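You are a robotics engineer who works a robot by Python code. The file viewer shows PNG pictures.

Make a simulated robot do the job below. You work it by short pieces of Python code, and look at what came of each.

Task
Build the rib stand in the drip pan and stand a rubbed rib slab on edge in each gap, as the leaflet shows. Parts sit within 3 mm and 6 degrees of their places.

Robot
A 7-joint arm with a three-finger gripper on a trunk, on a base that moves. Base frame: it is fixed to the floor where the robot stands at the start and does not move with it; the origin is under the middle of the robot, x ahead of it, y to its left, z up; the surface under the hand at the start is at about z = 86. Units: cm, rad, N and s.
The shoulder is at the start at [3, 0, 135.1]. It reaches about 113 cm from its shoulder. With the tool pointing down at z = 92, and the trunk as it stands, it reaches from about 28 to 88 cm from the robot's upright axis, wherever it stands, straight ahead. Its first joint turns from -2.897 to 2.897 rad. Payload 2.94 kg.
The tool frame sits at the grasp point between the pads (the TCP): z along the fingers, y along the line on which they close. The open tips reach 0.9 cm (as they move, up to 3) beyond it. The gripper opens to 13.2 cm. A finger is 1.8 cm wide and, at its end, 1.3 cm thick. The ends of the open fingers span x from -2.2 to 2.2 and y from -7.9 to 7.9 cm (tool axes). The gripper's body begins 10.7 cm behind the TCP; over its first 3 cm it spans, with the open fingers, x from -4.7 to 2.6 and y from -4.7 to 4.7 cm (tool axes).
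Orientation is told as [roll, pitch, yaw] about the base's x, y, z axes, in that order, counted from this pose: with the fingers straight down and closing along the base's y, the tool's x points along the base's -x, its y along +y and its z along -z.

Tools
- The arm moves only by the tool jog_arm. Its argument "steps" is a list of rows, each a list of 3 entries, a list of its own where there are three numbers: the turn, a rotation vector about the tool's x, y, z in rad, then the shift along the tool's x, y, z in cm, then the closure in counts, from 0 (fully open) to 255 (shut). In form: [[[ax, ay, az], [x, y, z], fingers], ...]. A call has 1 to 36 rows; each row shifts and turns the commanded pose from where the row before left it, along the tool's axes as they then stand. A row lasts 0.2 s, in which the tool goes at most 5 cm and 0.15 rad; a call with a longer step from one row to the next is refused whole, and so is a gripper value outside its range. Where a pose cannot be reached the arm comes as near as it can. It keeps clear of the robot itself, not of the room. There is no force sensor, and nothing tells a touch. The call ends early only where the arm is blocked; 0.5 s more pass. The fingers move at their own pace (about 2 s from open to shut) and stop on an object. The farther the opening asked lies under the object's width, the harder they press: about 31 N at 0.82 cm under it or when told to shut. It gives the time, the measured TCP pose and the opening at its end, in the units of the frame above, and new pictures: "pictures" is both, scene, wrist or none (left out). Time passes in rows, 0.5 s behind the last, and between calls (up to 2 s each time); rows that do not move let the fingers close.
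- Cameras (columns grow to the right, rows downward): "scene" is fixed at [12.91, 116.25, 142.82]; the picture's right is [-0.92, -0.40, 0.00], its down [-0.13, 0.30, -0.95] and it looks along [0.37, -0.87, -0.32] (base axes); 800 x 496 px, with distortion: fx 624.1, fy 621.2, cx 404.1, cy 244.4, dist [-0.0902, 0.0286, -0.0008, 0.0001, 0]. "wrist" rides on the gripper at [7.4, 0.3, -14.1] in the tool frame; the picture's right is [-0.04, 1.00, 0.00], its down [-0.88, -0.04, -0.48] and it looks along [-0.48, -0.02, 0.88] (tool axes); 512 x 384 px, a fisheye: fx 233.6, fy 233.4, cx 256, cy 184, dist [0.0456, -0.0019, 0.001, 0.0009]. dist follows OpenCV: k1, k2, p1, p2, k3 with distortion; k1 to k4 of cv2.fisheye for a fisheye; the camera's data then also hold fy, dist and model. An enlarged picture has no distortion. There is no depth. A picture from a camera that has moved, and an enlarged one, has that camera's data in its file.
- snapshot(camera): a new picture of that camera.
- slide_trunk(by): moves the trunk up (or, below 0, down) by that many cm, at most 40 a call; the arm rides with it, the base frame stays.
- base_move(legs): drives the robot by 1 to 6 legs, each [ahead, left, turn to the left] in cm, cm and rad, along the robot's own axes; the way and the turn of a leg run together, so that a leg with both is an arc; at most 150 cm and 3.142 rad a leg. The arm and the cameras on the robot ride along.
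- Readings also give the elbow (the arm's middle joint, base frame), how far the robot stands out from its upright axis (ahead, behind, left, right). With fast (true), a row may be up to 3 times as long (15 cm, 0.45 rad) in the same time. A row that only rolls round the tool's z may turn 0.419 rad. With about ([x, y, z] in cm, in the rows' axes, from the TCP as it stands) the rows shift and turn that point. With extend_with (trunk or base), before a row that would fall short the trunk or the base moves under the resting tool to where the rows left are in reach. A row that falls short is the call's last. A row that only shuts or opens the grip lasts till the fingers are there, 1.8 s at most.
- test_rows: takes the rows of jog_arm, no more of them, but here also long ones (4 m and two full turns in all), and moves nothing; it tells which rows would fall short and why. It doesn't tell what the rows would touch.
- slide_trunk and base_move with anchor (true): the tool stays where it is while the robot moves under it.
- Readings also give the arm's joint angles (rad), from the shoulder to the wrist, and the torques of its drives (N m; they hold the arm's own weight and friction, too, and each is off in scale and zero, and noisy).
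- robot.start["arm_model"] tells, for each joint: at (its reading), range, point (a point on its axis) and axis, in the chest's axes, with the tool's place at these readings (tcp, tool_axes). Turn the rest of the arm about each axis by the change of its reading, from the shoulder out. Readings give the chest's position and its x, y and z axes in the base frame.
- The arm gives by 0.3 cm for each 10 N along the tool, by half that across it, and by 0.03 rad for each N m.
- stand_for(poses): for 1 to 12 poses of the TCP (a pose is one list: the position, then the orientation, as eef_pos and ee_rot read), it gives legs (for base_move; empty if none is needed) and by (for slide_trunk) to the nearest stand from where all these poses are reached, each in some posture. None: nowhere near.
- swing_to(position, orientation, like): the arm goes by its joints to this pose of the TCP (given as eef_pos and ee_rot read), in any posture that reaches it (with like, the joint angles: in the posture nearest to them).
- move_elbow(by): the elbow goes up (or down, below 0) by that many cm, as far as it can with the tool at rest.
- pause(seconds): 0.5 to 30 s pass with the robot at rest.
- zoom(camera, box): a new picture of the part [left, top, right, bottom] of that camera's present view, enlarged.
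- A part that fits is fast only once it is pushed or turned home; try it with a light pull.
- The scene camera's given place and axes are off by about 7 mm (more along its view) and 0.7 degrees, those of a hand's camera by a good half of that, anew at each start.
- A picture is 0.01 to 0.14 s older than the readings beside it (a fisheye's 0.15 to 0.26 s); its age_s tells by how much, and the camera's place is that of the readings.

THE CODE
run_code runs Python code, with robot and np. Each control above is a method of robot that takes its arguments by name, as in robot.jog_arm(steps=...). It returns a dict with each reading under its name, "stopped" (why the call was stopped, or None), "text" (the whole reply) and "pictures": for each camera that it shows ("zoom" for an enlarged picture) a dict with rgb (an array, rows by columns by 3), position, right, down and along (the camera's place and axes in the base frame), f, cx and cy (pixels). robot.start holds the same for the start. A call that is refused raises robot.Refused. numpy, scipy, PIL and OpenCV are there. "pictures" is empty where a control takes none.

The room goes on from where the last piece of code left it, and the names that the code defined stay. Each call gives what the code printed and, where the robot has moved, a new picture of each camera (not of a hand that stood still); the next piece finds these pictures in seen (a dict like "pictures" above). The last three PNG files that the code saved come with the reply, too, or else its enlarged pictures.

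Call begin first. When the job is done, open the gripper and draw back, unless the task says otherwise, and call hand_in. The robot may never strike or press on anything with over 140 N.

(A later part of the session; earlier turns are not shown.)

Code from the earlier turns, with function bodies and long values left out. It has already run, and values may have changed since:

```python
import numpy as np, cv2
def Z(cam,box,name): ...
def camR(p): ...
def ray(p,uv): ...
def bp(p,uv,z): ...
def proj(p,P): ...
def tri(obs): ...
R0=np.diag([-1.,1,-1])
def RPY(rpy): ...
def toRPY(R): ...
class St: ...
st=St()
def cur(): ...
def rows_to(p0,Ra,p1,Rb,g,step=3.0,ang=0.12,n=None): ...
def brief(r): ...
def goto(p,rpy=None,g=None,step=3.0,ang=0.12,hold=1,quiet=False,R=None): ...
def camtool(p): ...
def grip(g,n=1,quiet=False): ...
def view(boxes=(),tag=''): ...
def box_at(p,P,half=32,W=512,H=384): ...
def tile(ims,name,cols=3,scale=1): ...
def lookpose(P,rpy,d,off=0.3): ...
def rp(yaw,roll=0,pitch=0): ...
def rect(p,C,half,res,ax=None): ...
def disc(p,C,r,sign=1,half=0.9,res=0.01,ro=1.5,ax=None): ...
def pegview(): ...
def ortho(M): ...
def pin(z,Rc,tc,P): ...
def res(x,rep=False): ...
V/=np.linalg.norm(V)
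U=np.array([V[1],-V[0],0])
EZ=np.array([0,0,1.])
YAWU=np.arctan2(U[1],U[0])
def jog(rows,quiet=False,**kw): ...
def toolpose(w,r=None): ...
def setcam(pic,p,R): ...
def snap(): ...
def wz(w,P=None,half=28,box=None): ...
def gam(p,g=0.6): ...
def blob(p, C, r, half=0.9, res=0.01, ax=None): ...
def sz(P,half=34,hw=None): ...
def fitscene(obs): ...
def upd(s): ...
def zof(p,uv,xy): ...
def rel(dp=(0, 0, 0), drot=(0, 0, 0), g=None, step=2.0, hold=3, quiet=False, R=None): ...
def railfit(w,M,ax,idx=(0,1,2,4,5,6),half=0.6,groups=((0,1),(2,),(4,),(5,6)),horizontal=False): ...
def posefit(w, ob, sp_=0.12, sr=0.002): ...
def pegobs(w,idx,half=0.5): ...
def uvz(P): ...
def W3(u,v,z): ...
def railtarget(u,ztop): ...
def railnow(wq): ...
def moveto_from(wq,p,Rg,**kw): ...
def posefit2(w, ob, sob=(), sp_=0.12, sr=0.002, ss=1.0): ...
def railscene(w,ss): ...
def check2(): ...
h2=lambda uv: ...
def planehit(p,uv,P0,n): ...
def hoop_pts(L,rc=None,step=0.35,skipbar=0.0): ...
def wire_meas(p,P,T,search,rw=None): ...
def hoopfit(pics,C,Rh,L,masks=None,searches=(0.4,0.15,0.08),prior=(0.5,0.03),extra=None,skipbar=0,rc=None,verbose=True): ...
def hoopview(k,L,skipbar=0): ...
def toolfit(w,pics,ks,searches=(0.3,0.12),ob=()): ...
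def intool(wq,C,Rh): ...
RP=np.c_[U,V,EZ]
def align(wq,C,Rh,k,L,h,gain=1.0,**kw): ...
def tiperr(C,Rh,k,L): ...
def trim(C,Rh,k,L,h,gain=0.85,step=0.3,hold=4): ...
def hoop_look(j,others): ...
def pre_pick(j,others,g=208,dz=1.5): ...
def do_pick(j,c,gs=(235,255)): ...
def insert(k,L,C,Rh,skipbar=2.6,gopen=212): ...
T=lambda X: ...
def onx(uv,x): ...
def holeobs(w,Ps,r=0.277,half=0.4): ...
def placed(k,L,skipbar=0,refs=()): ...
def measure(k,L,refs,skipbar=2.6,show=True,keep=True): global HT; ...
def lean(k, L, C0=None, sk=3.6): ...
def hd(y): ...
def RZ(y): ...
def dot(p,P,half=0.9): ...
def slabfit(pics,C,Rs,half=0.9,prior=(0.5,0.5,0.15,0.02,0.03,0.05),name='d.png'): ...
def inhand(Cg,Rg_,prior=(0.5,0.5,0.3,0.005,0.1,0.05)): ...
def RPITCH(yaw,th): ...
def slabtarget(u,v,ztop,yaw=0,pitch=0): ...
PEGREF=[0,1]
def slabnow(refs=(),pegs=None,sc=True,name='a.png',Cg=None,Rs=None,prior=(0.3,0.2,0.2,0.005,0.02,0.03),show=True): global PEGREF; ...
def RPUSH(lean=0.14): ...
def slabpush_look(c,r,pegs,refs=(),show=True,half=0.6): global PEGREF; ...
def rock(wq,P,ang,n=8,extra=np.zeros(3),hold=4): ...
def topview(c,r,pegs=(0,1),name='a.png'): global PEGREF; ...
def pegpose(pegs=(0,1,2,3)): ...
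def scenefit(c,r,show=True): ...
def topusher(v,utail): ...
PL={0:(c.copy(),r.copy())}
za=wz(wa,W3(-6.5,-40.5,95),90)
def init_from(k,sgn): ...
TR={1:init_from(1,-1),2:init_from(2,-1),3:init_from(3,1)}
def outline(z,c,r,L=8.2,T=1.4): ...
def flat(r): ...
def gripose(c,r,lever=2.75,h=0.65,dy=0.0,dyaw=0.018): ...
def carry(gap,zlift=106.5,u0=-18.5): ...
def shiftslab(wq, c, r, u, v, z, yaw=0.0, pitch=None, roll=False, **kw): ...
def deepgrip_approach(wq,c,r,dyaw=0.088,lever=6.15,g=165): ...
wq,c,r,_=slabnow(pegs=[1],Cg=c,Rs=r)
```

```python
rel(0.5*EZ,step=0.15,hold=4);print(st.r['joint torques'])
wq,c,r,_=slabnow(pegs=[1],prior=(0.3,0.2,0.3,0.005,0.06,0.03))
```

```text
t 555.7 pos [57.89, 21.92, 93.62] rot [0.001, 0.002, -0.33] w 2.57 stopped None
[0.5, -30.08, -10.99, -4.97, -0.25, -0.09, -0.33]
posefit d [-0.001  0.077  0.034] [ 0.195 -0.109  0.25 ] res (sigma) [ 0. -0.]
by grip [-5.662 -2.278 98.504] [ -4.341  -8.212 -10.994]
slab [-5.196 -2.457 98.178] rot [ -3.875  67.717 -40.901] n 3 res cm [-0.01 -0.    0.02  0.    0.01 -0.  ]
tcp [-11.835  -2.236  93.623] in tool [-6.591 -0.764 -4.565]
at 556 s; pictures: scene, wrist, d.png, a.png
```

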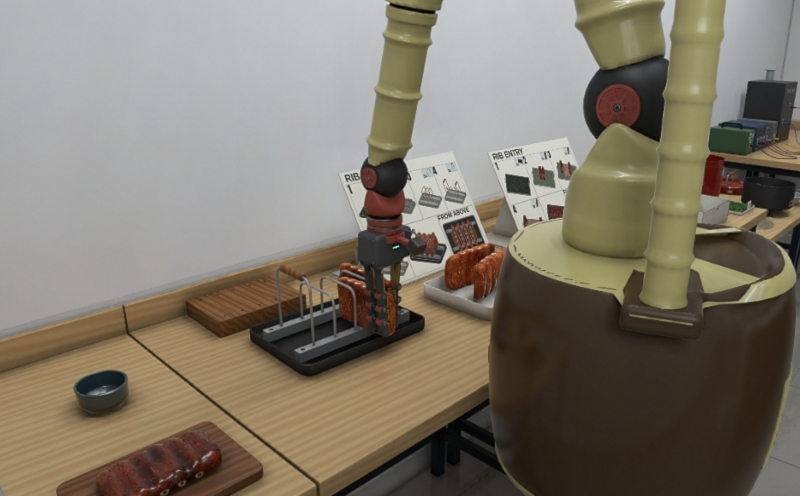

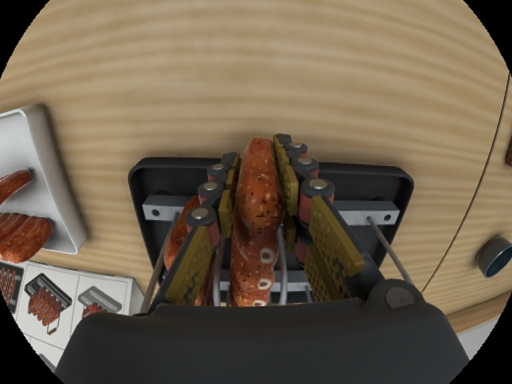

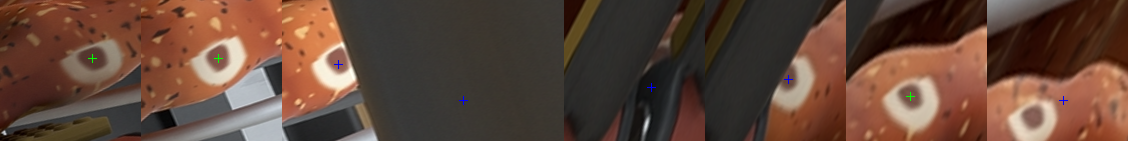

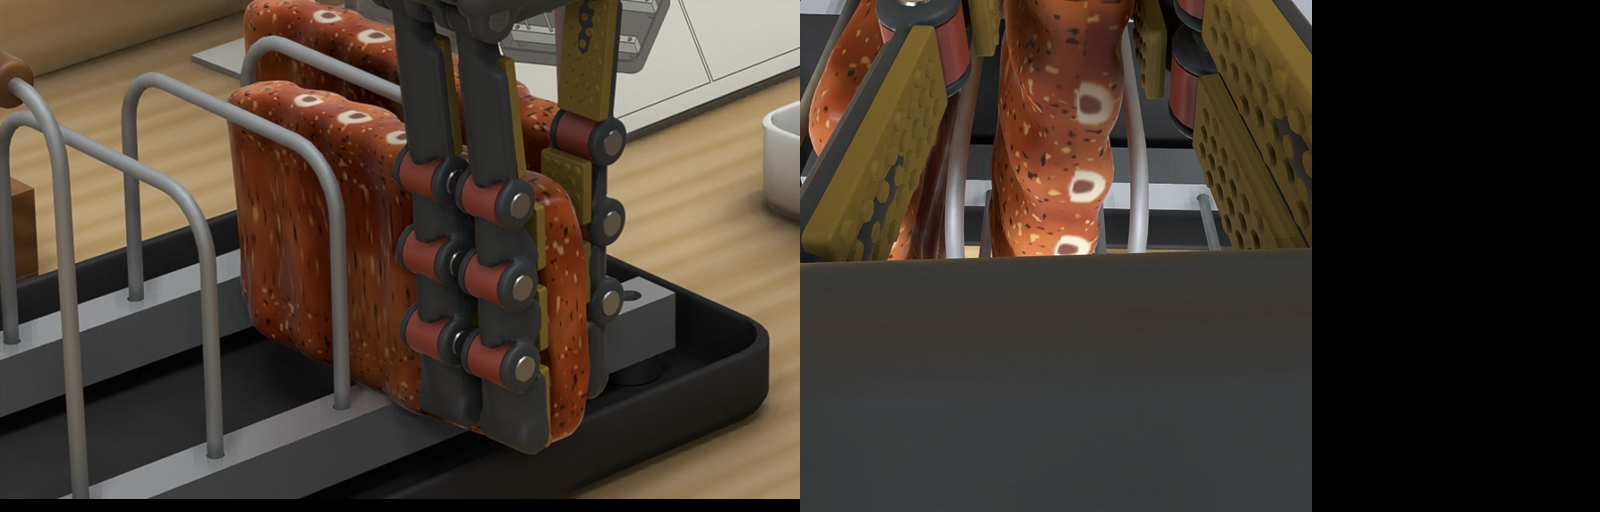

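```python
c0=W3(-5.725,-2.33,98.07);r0=RP@RZ(-0.02)
rel(-0.6*EZ,step=0.15,hold=4);print(st.r['joint torques'])
wq,c,r,_=slabnow(pegs=[1],Cg=c0,Rs=r0,prior=(0.4,0.3,0.3,0.005,0.06,0.04))
IH=(wq['tR'].T@(c-wq['tp']),wq['tR'].T@r)
```

```text
t 557.4 pos [57.76, 22.0, 93.11] rot [0.002, -0.01, -0.331] w 2.57 stopped None
[0.0, -29.06, -10.66, -5.23, -0.2, -0.33, -0.19]
posefit d [0.019 0.054 0.044] [ 0.19  -0.165  0.119] res (sigma) [0. 0.]
slab [-5.708 -2.406 98.058] rot [ -0.089 -10.362 -49.408] n 4 res cm [-0.01  0.    0.01  0.    0.01  0.02 -0.   -0.01]
tcp [-11.928  -2.217  93.143] in tool [-6.231 -0.681 -4.858]
at 557 s; pictures: scene, wrist, d.png, a.png
```

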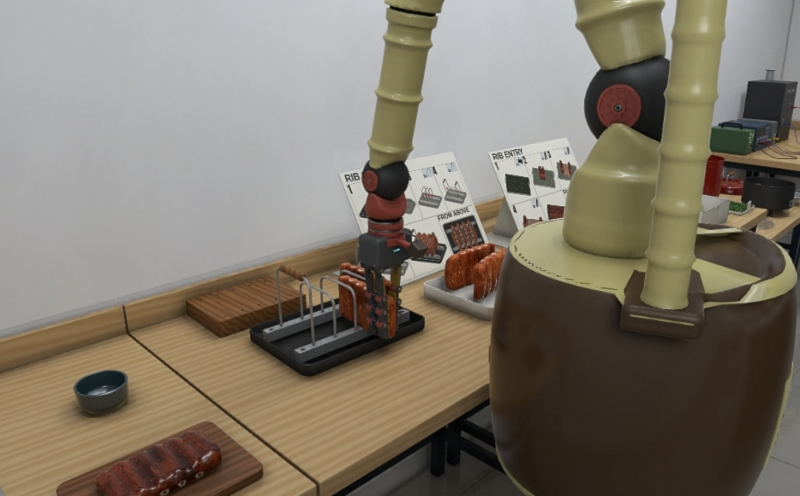

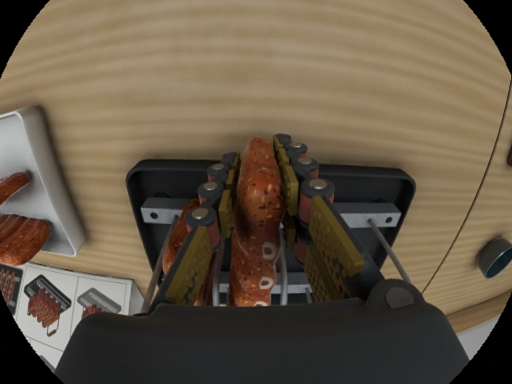

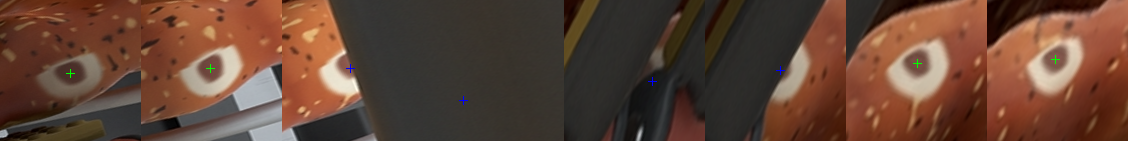

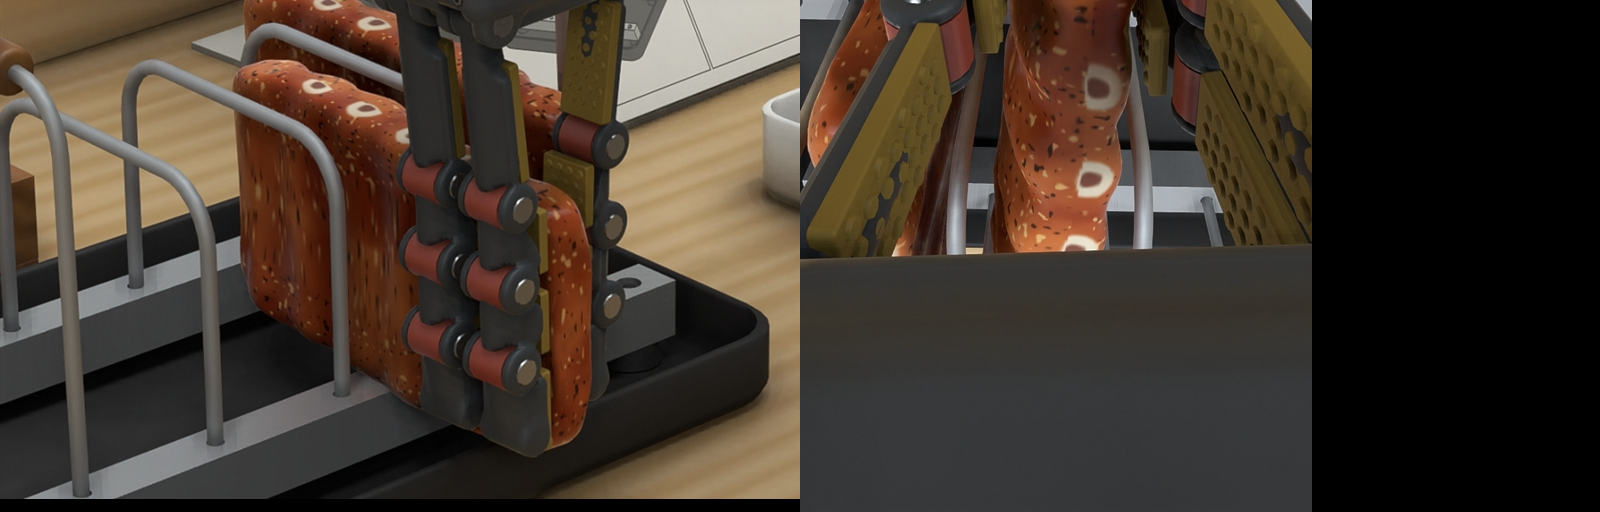

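```python
def slide(d,dv=0,dz=0,dyaw=0,step=0.25):
    global wq,c,r,IH
    rel(d*U+dv*V+dz*EZ,drot=[0,0,dyaw],step=step,hold=4);print(st.r['joint torques'])
    wq,c,r,_=slabnow(pegs=[1],prior=(0.4,0.3,0.3,0.005,0.06,0.04))
    IH=(wq['tR'].T@(c-wq['tp']),wq['tR'].T@r)
slide(1.3,0,-0.15,0.035)
```

```text
t 559.5 pos [58.85, 21.48, 92.99] rot [0.002, -0.007, -0.292] w 2.57 stopped None
[0.34, -26.95, -10.81, -5.76, -0.18, -0.92, -0.18]
posefit d [ 0.092 -0.025  0.077] [ 0.213 -0.323 -0.357] res (sigma) [0. 0.]
by grip [-4.368 -2.155 98.   ] [ -1.721  -9.308 -10.61 ]
slab [-4.419 -2.193 98.055] rot [ -1.729 -15.463 -15.527] n 4 res cm [-0.   -0.    0.01  0.01  0.01  0.02 -0.   -0.01]
tcp [-10.596  -2.216  93.091] in tool [-6.176 -0.713 -4.913]
at 560 s; pictures: scene, wrist, d.png, a.png
```

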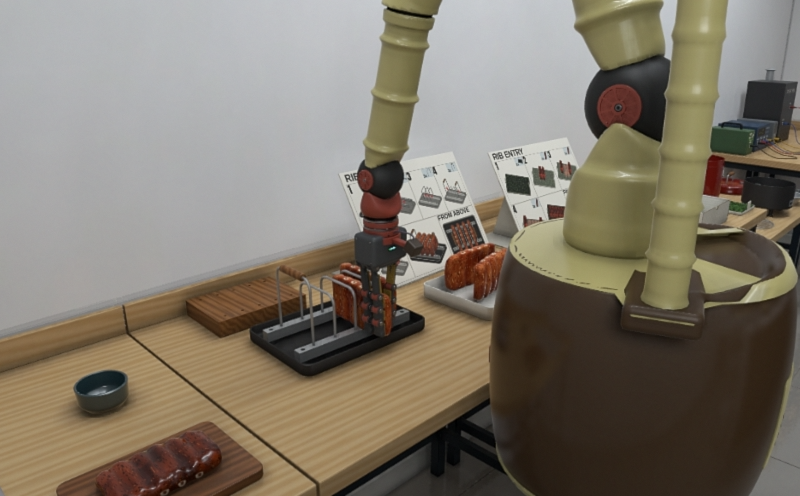

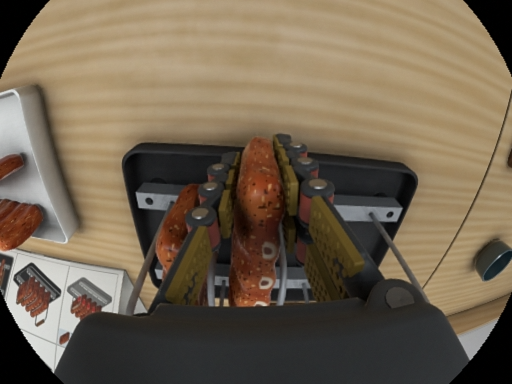

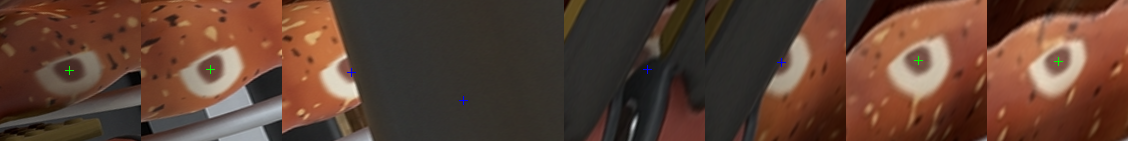

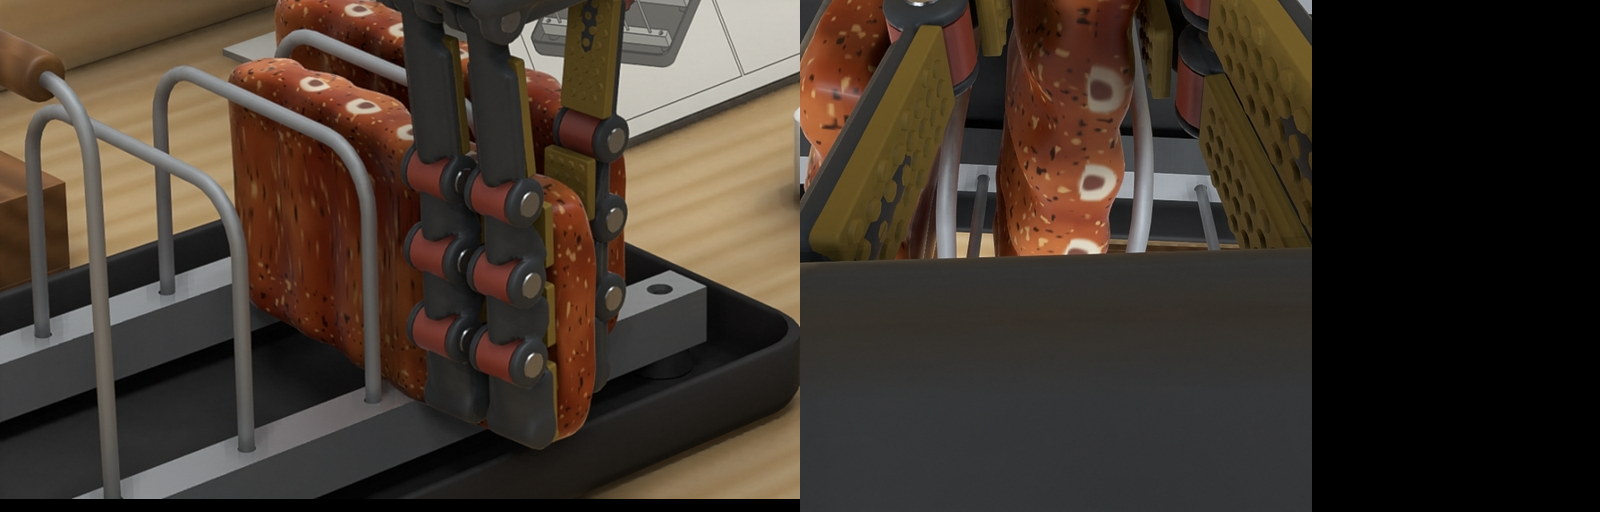

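```python
slide(1.3,0,-0.05,-0.005)
```

```text
t 561.6 pos [60.14, 20.96, 93.05] rot [-0.003, -0.007, -0.3] w 2.57 stopped None
[-0.51, -27.7, -10.13, -5.5, -0.36, -1.26, -0.2]
posefit d [0.068 0.063 0.095] [ 0.376 -0.319 -0.059] res (sigma) [0. 0.]
by grip [-3.122 -2.21  98.117] [ -5.604 -14.515 -21.995]
slab [-3.084 -2.202 98.065] rot [ -5.522  -9.706 -21.321] n 4 res cm [-0.    0.01  0.   -0.    0.01  0.01 -0.   -0.01]
tcp [-9.304 -2.212 93.159] in tool [-6.215 -0.709 -4.862]
at 562 s; pictures: scene, wrist, d.png, a.png
```

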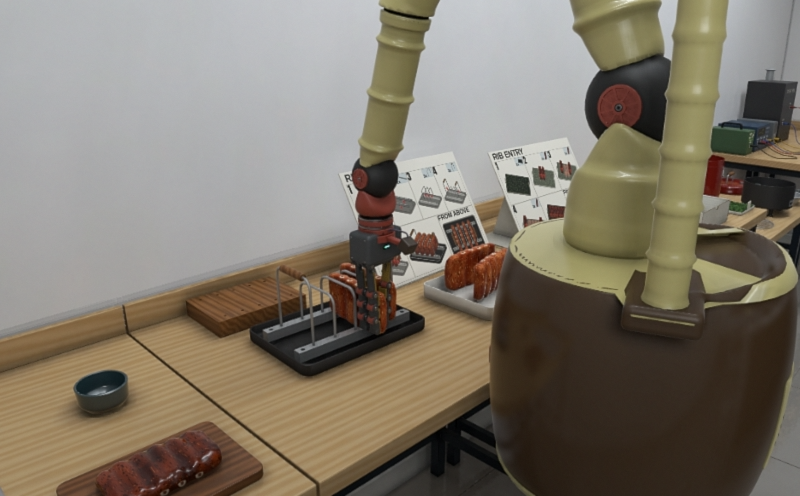

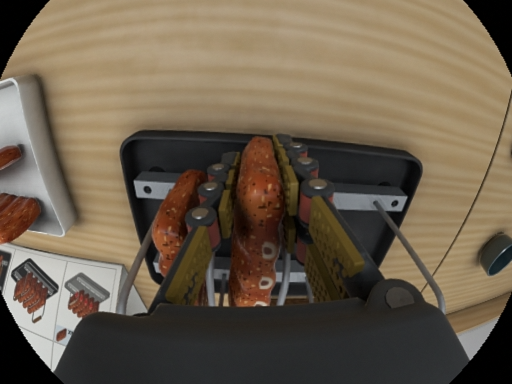

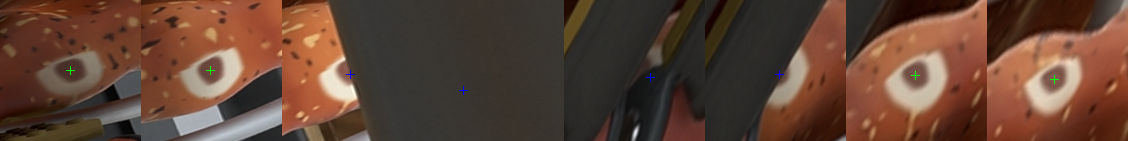

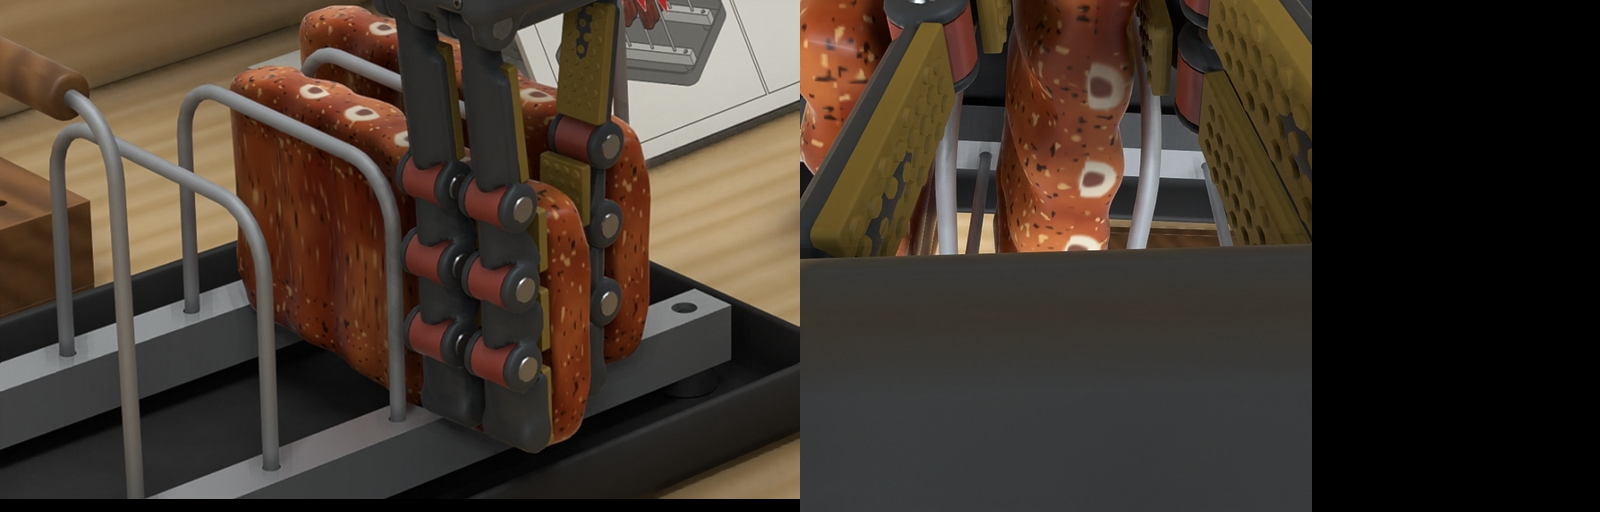

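```python
slide(1.03,0,-0.03,0.0,step=0.2)
```

```text
t 563.7 pos [61.15, 20.61, 93.05] rot [0.002, -0.004, -0.297] w 2.57 stopped None
[0.06, -27.62, -10.39, -6.32, -0.5, -0.64, -0.1]
posefit d [-0.008 -0.001 -0.007] [-0.026  0.026  0.025] res (sigma) [-0. -0.]
by grip [-1.997 -2.185 97.986] [ -2.905  -6.308 -19.819]
slab [-2.072 -2.212 98.062] rot [ -2.951 -12.377 -21.52 ] n 4 res cm [-0.    0.    0.    0.01  0.01  0.02 -0.   -0.01]
tcp [-8.234 -2.191 93.101] in tool [-6.138 -0.727 -4.938]
at 564 s; pictures: scene, wrist, d.png, a.png
```

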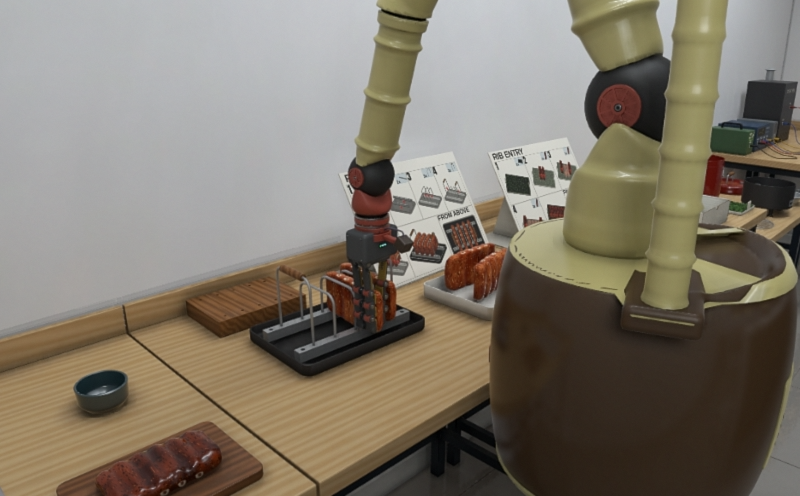

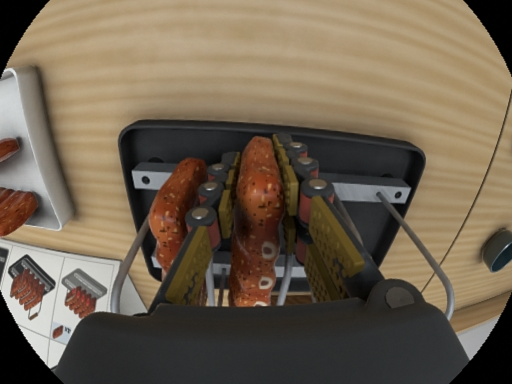

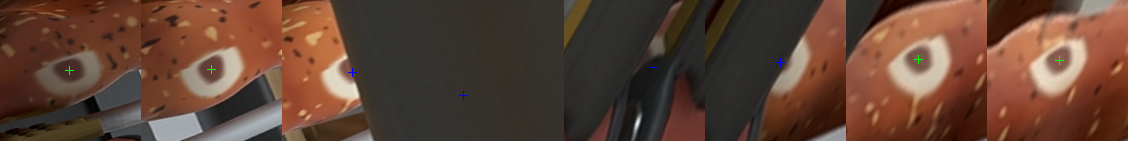

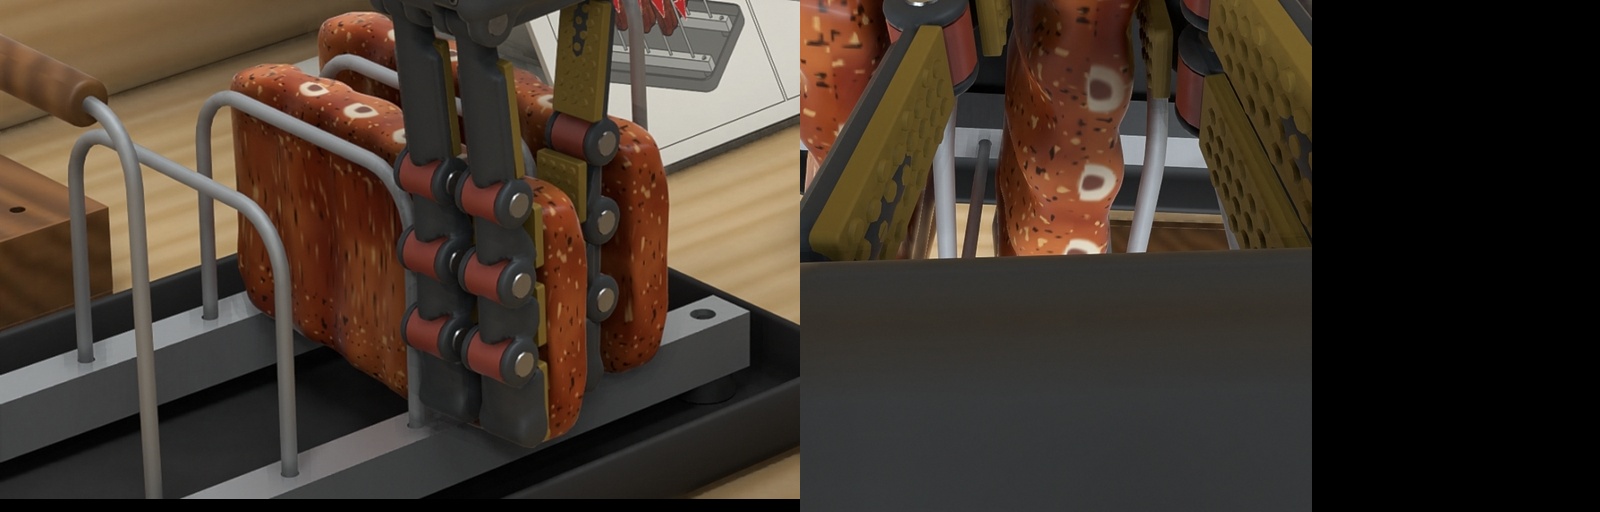

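```python
rel(0.18*EZ-0.03*U,step=0.1,hold=2,quiet=True)
for g in (214,207,201): grip(g,2,True)
grip(194,3);print(st.r['joint torques'])
wq,c,r,_=slabnow(pegs=[1],Cg=c,Rs=r,prior=(0.4,0.3,0.3,0.005,0.06,0.04))
```

```text
t 568.6 pos [61.18, 20.52, 92.91] rot [-0.003, -0.004, -0.297] w 3.17 stopped None
[0.28, -32.57, -11.12, -5.43, -0.13, -0.13, -0.26]
posefit d [0.016 0.019 0.024] [ 0.101 -0.072 -0.008] res (sigma) [0. 0.]
slab [-2.01  -2.291 98.07 ] rot [ -2.917  -8.073 -17.174] n 4 res cm [-0.    0.    0.   -0.    0.01  0.01 -0.   -0.01]
tcp [-8.191 -2.203 92.979] in tool [-6.151 -0.823 -5.062]
at 569 s; pictures: scene, wrist, d.png, a.png
```

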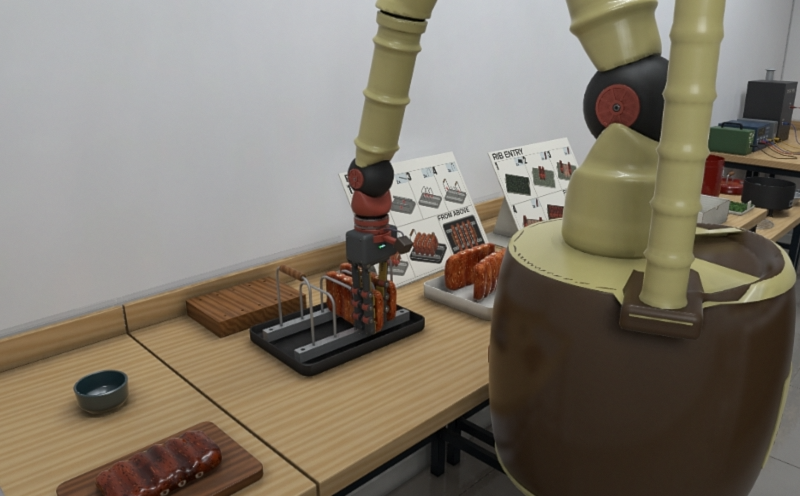

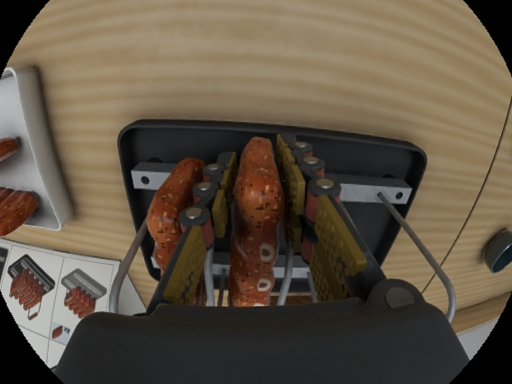

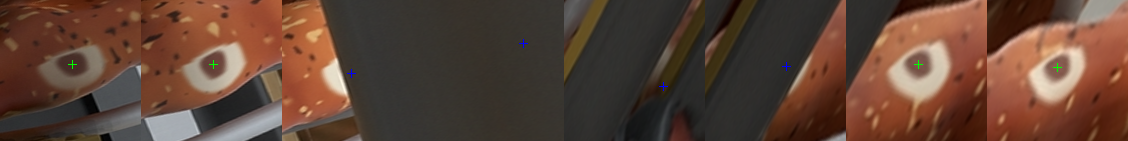

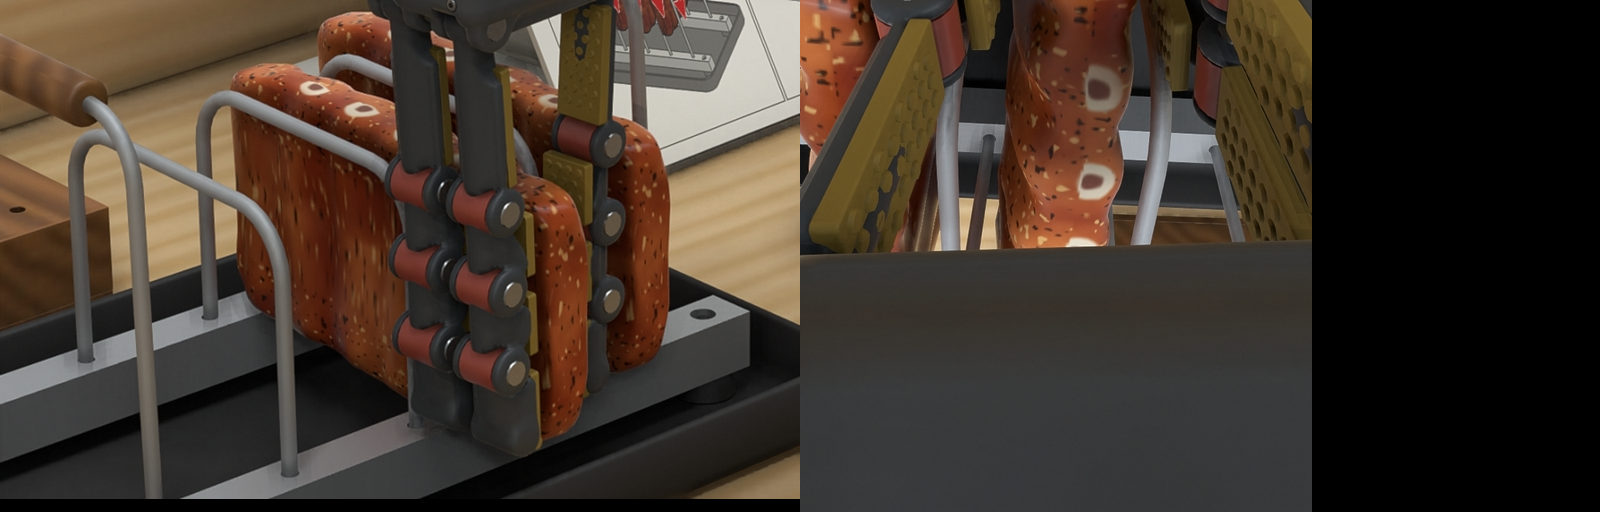

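```python
rel(-4.5*U-0.35*V,step=0.5,hold=1,quiet=True)
rel(-2*U+14*EZ,step=3,hold=1,quiet=True)
goto(W3(-17,-4.9,108),R=RPY([0,0,YAWU]),g=60,hold=4)
def multiview(ks,pegs=(0,1),name='a.png'):
    global PEGREF
    PEGREF=list(pegs)
    w=snap();ob=holeobs(w,[],half=0.5);wq=posefit2(w,ob) if ob else w
    Cm=np.mean([PL[k][0] for k in ks],0)
    z=wz(wq,Cm-[0,0,2],62);s=sz(Cm-[0,0,4.0],44)
    for k in ks:
        c,r,ob=slabfit([z,s],PL[k][0],flat(PL[k][1]),prior=(0.5,0.3,0.2,0.01,0.05,0.05),half=0.6);PL[k]=(c,r)
    tile([s,z],name,2);return wq,z,s
PL[1]=(c,r)
wq,z,s=multiview([0,1])
```

```text
t 574.4 pos [52.3, 21.74, 107.96] rot [0.003, 0.005, -0.412] w 10.04 stopped None
weak peg 1 0.3 0.15
posefit d [-0.006 -0.057  0.022] [-0.365 -0.014 -0.137] res (sigma) [-0.  0.]
slab [-0.068 -7.419 98.078] rot [  0.039  -1.767 -17.131] n 8 res cm [0.01 0.03 0.01 0.02 0.01 0.02 0.01 0.02 0.02 0.02 0.02 0.02 0.02 0.01 0.01 0.01]
slab [-2.041 -2.296 98.078] rot [  0.012  -2.028 -17.711] n 8 res cm [0.01 0.03 0.01 0.02 0.01 0.02 0.01 0.02 0.02 0.02 0.02 0.02 0.03 0.02 0.02 0.02]
at 574 s; pictures: scene, wrist, d.png, a.png
```

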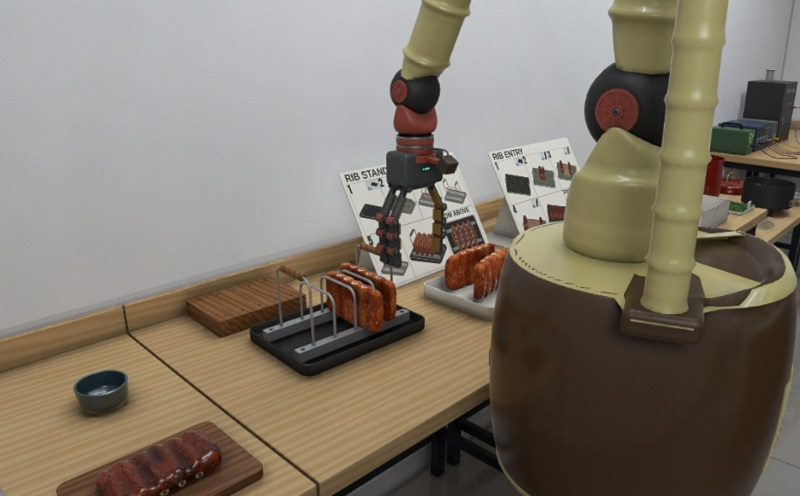

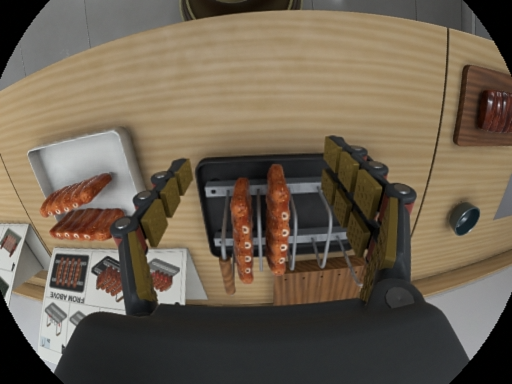

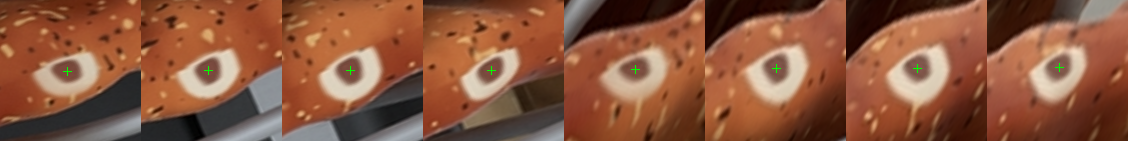

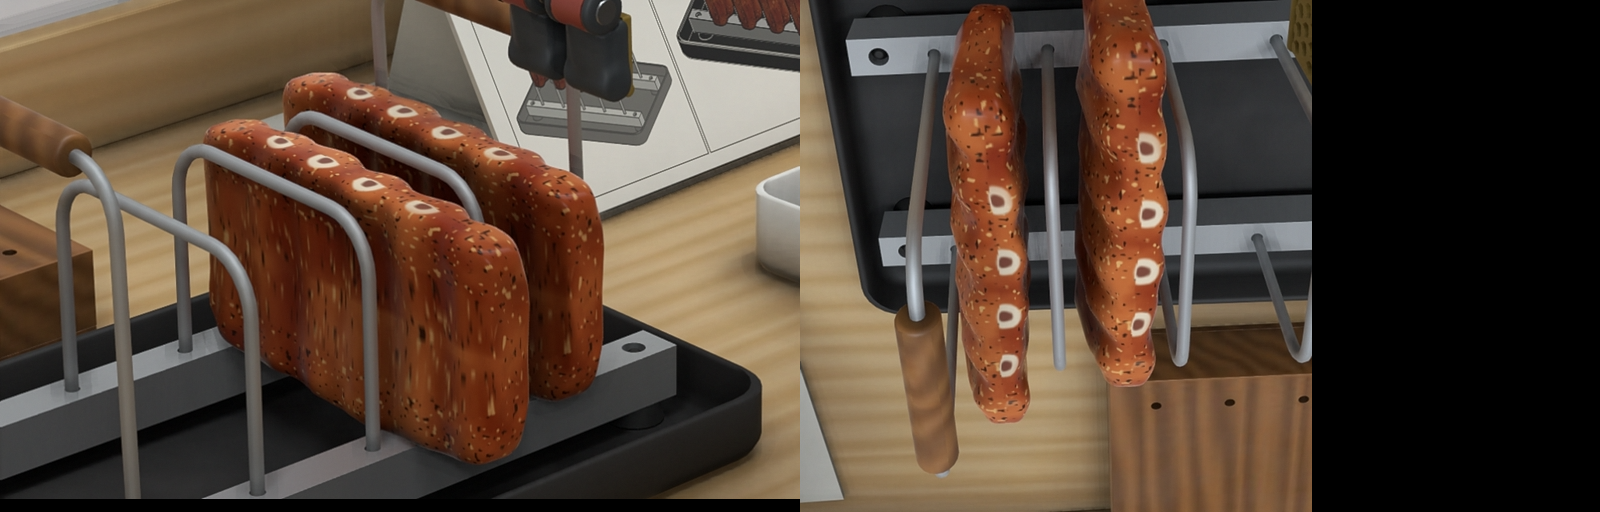

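```python
c,r=PL[1]
kn=topusher(-2.25,uvz(c)[0]-8.2)
w=snap();print(uvz(w['tp']), 'gap to contact',uvz(c)[0]-9.68-uvz(w['tp'])[0])
c,r=scenefit(c,r)
```

```text
t 581.5 pos [56.42, 22.64, 92.36] rot [0.143, -0.004, -1.978] w 0.0 stopped None
knuckle [-11.437  -2.269  93.165]
[-13.386  -2.279  92.437] gap to contact 1.6651853585866725
slab [-2.045 -2.271 98.1  ] rot [ -0.001  -0.148 -18.751] n 4 res cm [-0.   -0.01  0.    0.    0.    0.   -0.    0.  ]
at 582 s; pictures: scene, wrist, d.png, a.png
```

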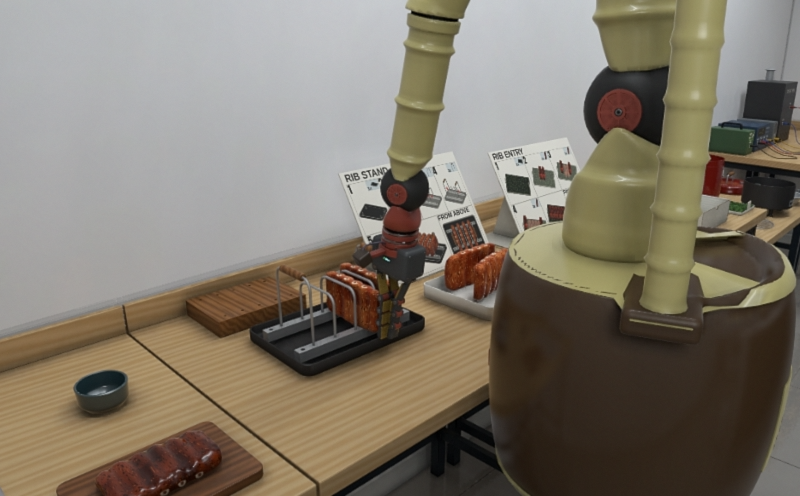

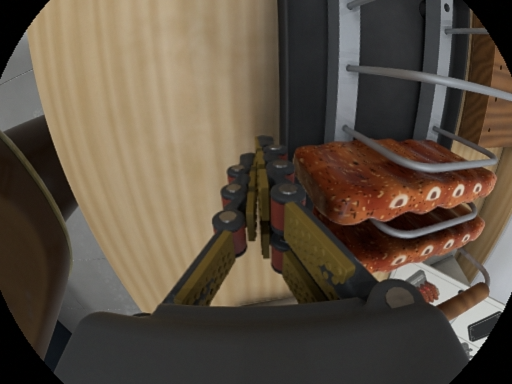

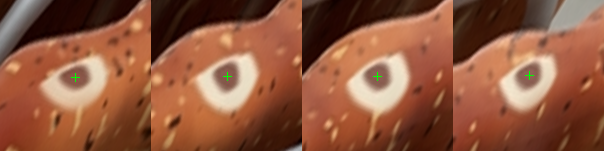

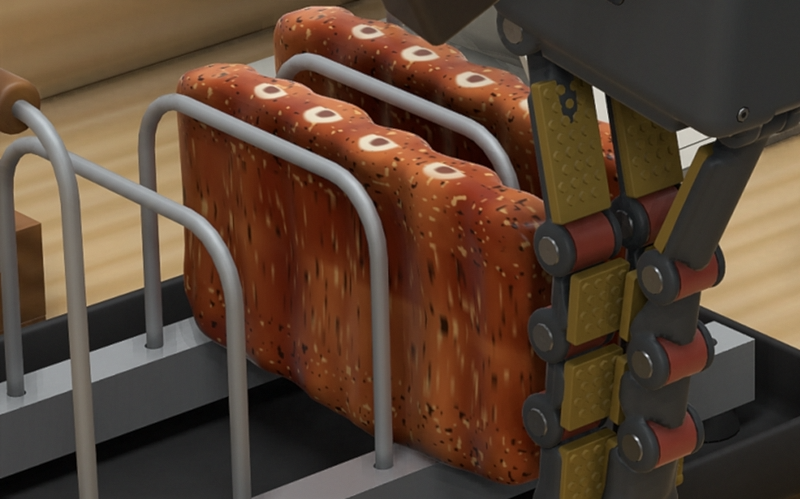

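```python
rel(1.4*U-0.25*EZ,step=0.4,hold=1,quiet=True)
rel(1.45*U-0.15*V,step=0.18,hold=4);print(st.r['joint torques'],uvz(np.array(st.r['eef_pos'])))
c,r=scenefit(c+1.1*U,r)
```

```text
t 585.4 pos [58.98, 21.4, 92.19] rot [0.142, -0.004, -1.978] w 0.0 stopped None
[0.51, -29.09, -11.28, -6.28, -0.37, -0.64, -0.13] [-10.632  -2.371  92.19 ]
slab [-1.053 -2.314 98.1  ] rot [ -0.     -0.151 -15.109] n 4 res cm [-0.   -0.01 -0.    0.    0.    0.   -0.    0.  ]
at 585 s; pictures: scene, wrist, d.png, a.png
```

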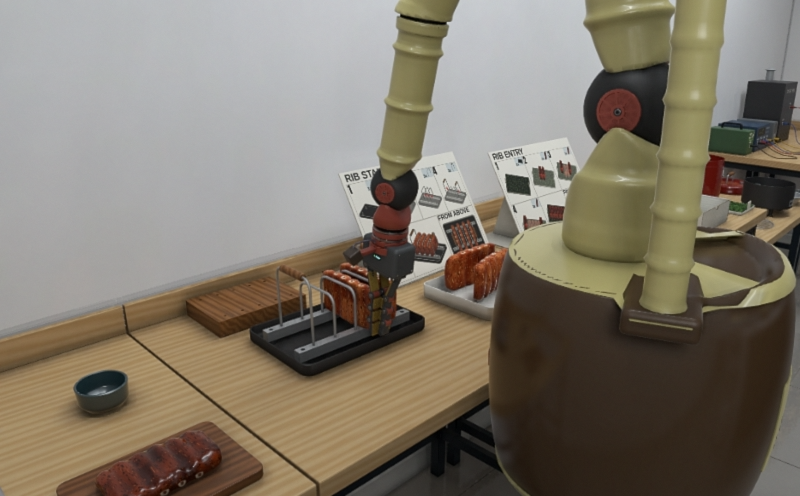

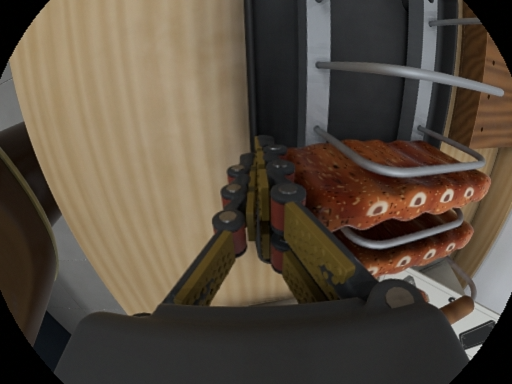

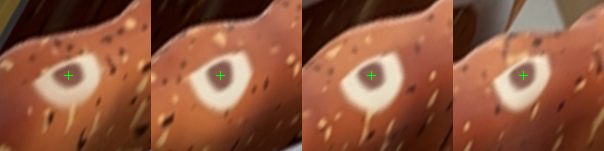

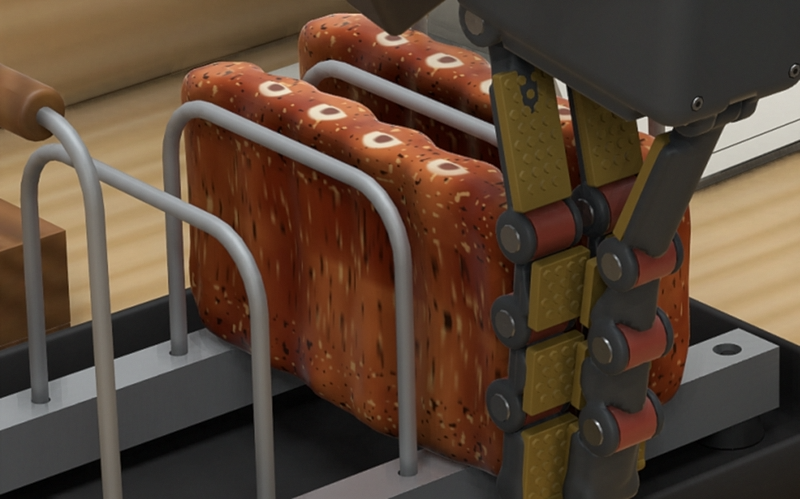

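```python
rel(0.95*U-0.17*V,step=0.16,hold=4);print(st.r['joint torques'],uvz(np.array(st.r['eef_pos'])))
c,r=scenefit(c+0.95*U-0.05*V,r)
```

```text
t 587.7 pos [59.81, 20.84, 92.04] rot [0.143, -0.004, -1.978] w 0.0 stopped None
[0.45, -29.76, -12.22, -5.92, -0.36, -0.76, -0.14] [-9.648 -2.551 92.04 ]
slab [ 0.045 -2.384 98.1  ] rot [ 0.002 -0.137 -8.646] n 4 res cm [-0.   -0.01  0.    0.    0.    0.   -0.    0.  ]
at 588 s; pictures: scene, wrist, d.png, a.png
```

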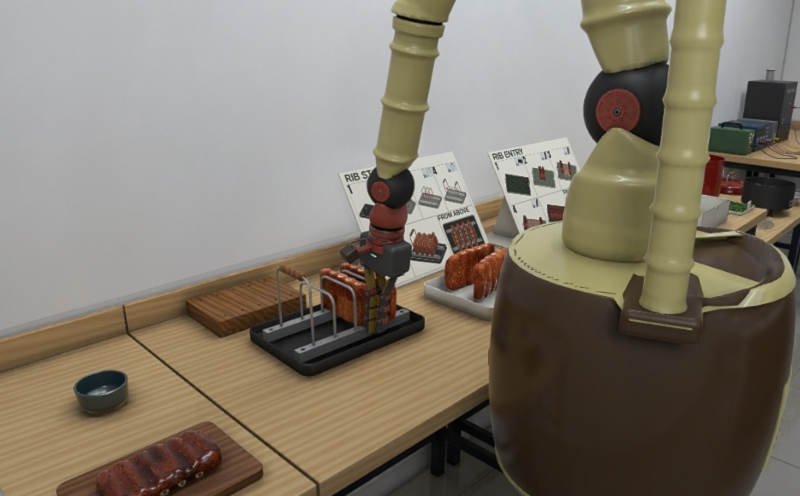

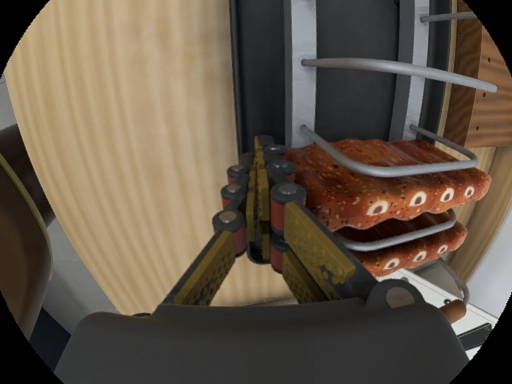

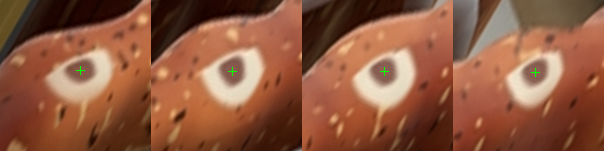

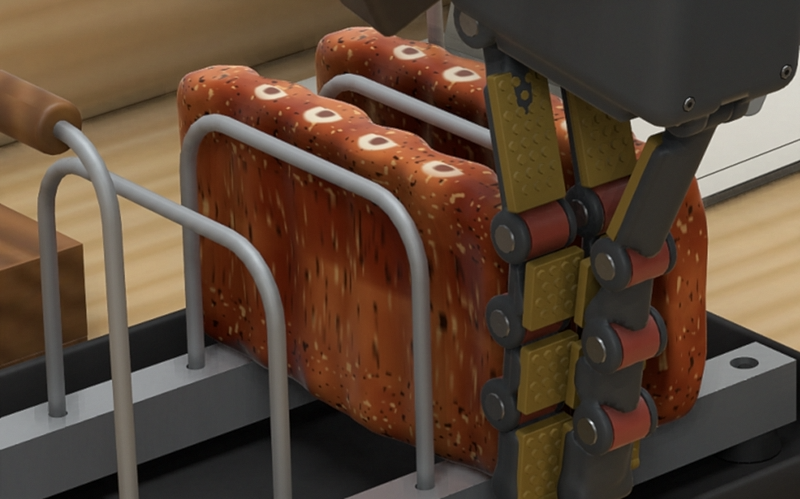

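```python
PL[1]=(c,r)
rel(-3*U,step=1,hold=0,quiet=True);rel(-3*U+14*EZ,step=3,hold=0,quiet=True)
goto(W3(-14,-22,110),R=RPY([0,0,YAWU-np.pi/2]),g=130,hold=0,quiet=True)
C,R_=TR[2]
goto(C+R_@[-2.75,0,7.5],R=R_@R0,g=130,hold=4)
wb=snap();zb=wz(wb,C,80)
c,r,ob=slabfit([za,zb],C,R_,prior=(0.5,0.5,0.3,0.005,0.02,0.05))
TR[2]=(c,r);c[2]=95.28
p,Rg=gripose(c,r,h=3.6)
goto(p,R=Rg,g=178,hold=5)
w=snap();z=wz(w,c-r[:,0]*2,75);c,r,ob=slabfit([z],c,flat(r),prior=(0.5,0.5,0.05,0.005,0.01,0.05))
print('in tool',w['tR'].T@(c-w['tp']))
tile([outline(zb,c,r),outline(z,c,r)],'a.png',2)
```

```text
t 595.4 pos [48.06, -11.76, 102.56] rot [-0.005, 0.001, -1.771] w 6.48 stopped None
slab [ -6.665 -39.744  95.357] rot [    6.728     8.378 -1347.568] n 8 res cm [-0.04  0.05 -0.03  0.05 -0.03  0.05 -0.03  0.04  0.05 -0.05  0.04 -0.04  0.04 -0.03  0.04 -0.03]
t 596.9 pos [48.14, -11.78, 99.1] rot [-0.003, -0.002, -1.744] w 3.96 stopped None
slab [ -6.688 -39.872  95.281] rot [   -0.268    -0.338 -1349.826] n 4 res cm [ 0. -0. -0.  0. -0. -0.  0. -0.]
in tool [-2.824 -0.123  3.782]
at 597 s; pictures: scene, wrist, d.png, a.png
```

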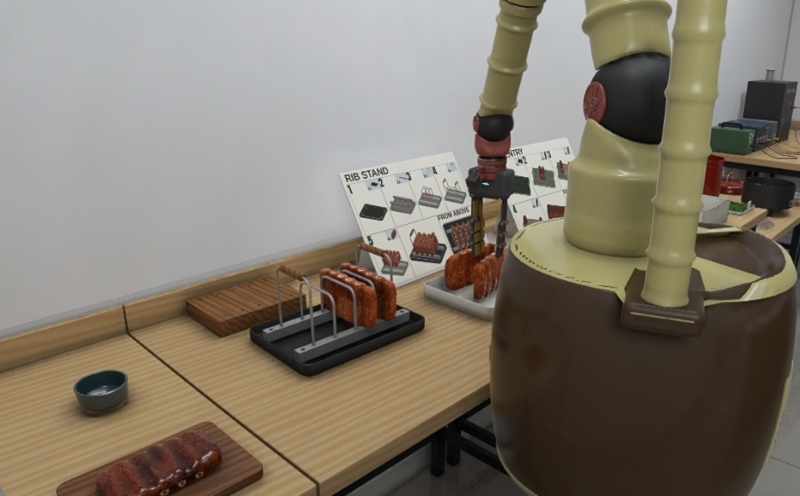

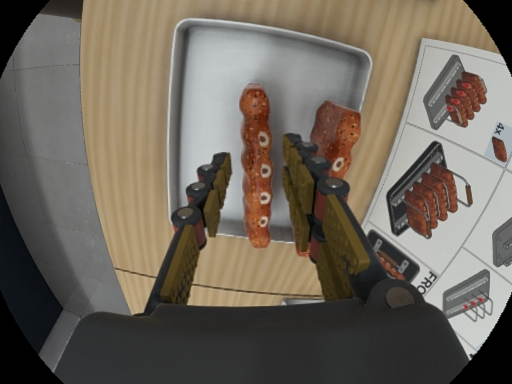

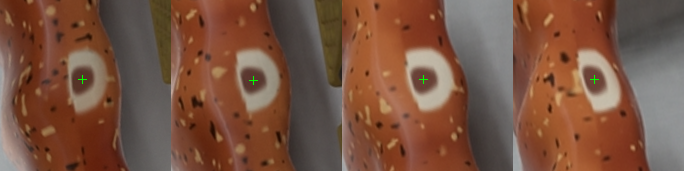

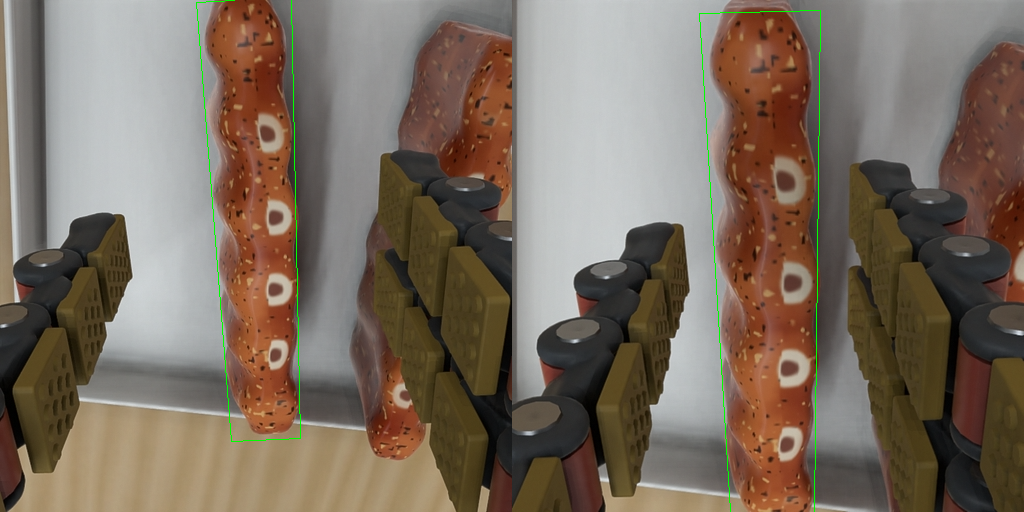

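```python
p,Rg=gripose(c,r,h=0.6,dy=0.08)
moveto_from(w,p,Rg,step=1.0,hold=3)
grip(190,1,True);grip(197,1,True);grip(205,1,True);grip(255,2)
w,z,c1,r1,IH=inhand(c,flat(r),prior=(0.5,0.5,0.1,0.005,0.02,0.05))
rel(1.2*EZ,step=0.5,hold=4)
w,z,c1,r1,IH=inhand(c1+1.2*EZ,r1,prior=(0.3,0.3,0.2,0.005,0.1,0.05))
tile([z],'a.png')
```

```text
t 598.4 pos [48.02, -11.83, 95.88] rot [0.004, 0.0, -1.742] w 3.96 stopped None
t 601.9 pos [48.18, -11.72, 95.95] rot [0.004, -0.007, -1.743] w 2.71 stopped None
slab [ -6.683 -39.772  95.282] rot [   -1.297    -1.606 -1344.745] n 4 res cm [ 0. -0. -0.  0. -0. -0.  0. -0.]
in tool [-2.78  -0.156  0.679] [ -3.81    4.024 -14.444]
t 603.4 pos [48.16, -11.7, 97.27] rot [0.003, -0.001, -1.741] w 2.71 stopped None
slab [ -6.678 -39.786  96.505] rot [   -2.702    -3.379 -1343.595] n 4 res cm [ 0.  0. -0. -0. -0. -0.  0.  0.]
in tool [-2.817 -0.159  0.749] [ -3.003  -2.392 -14.683]
at 603 s; pictures: scene, wrist, d.png, a.png
```

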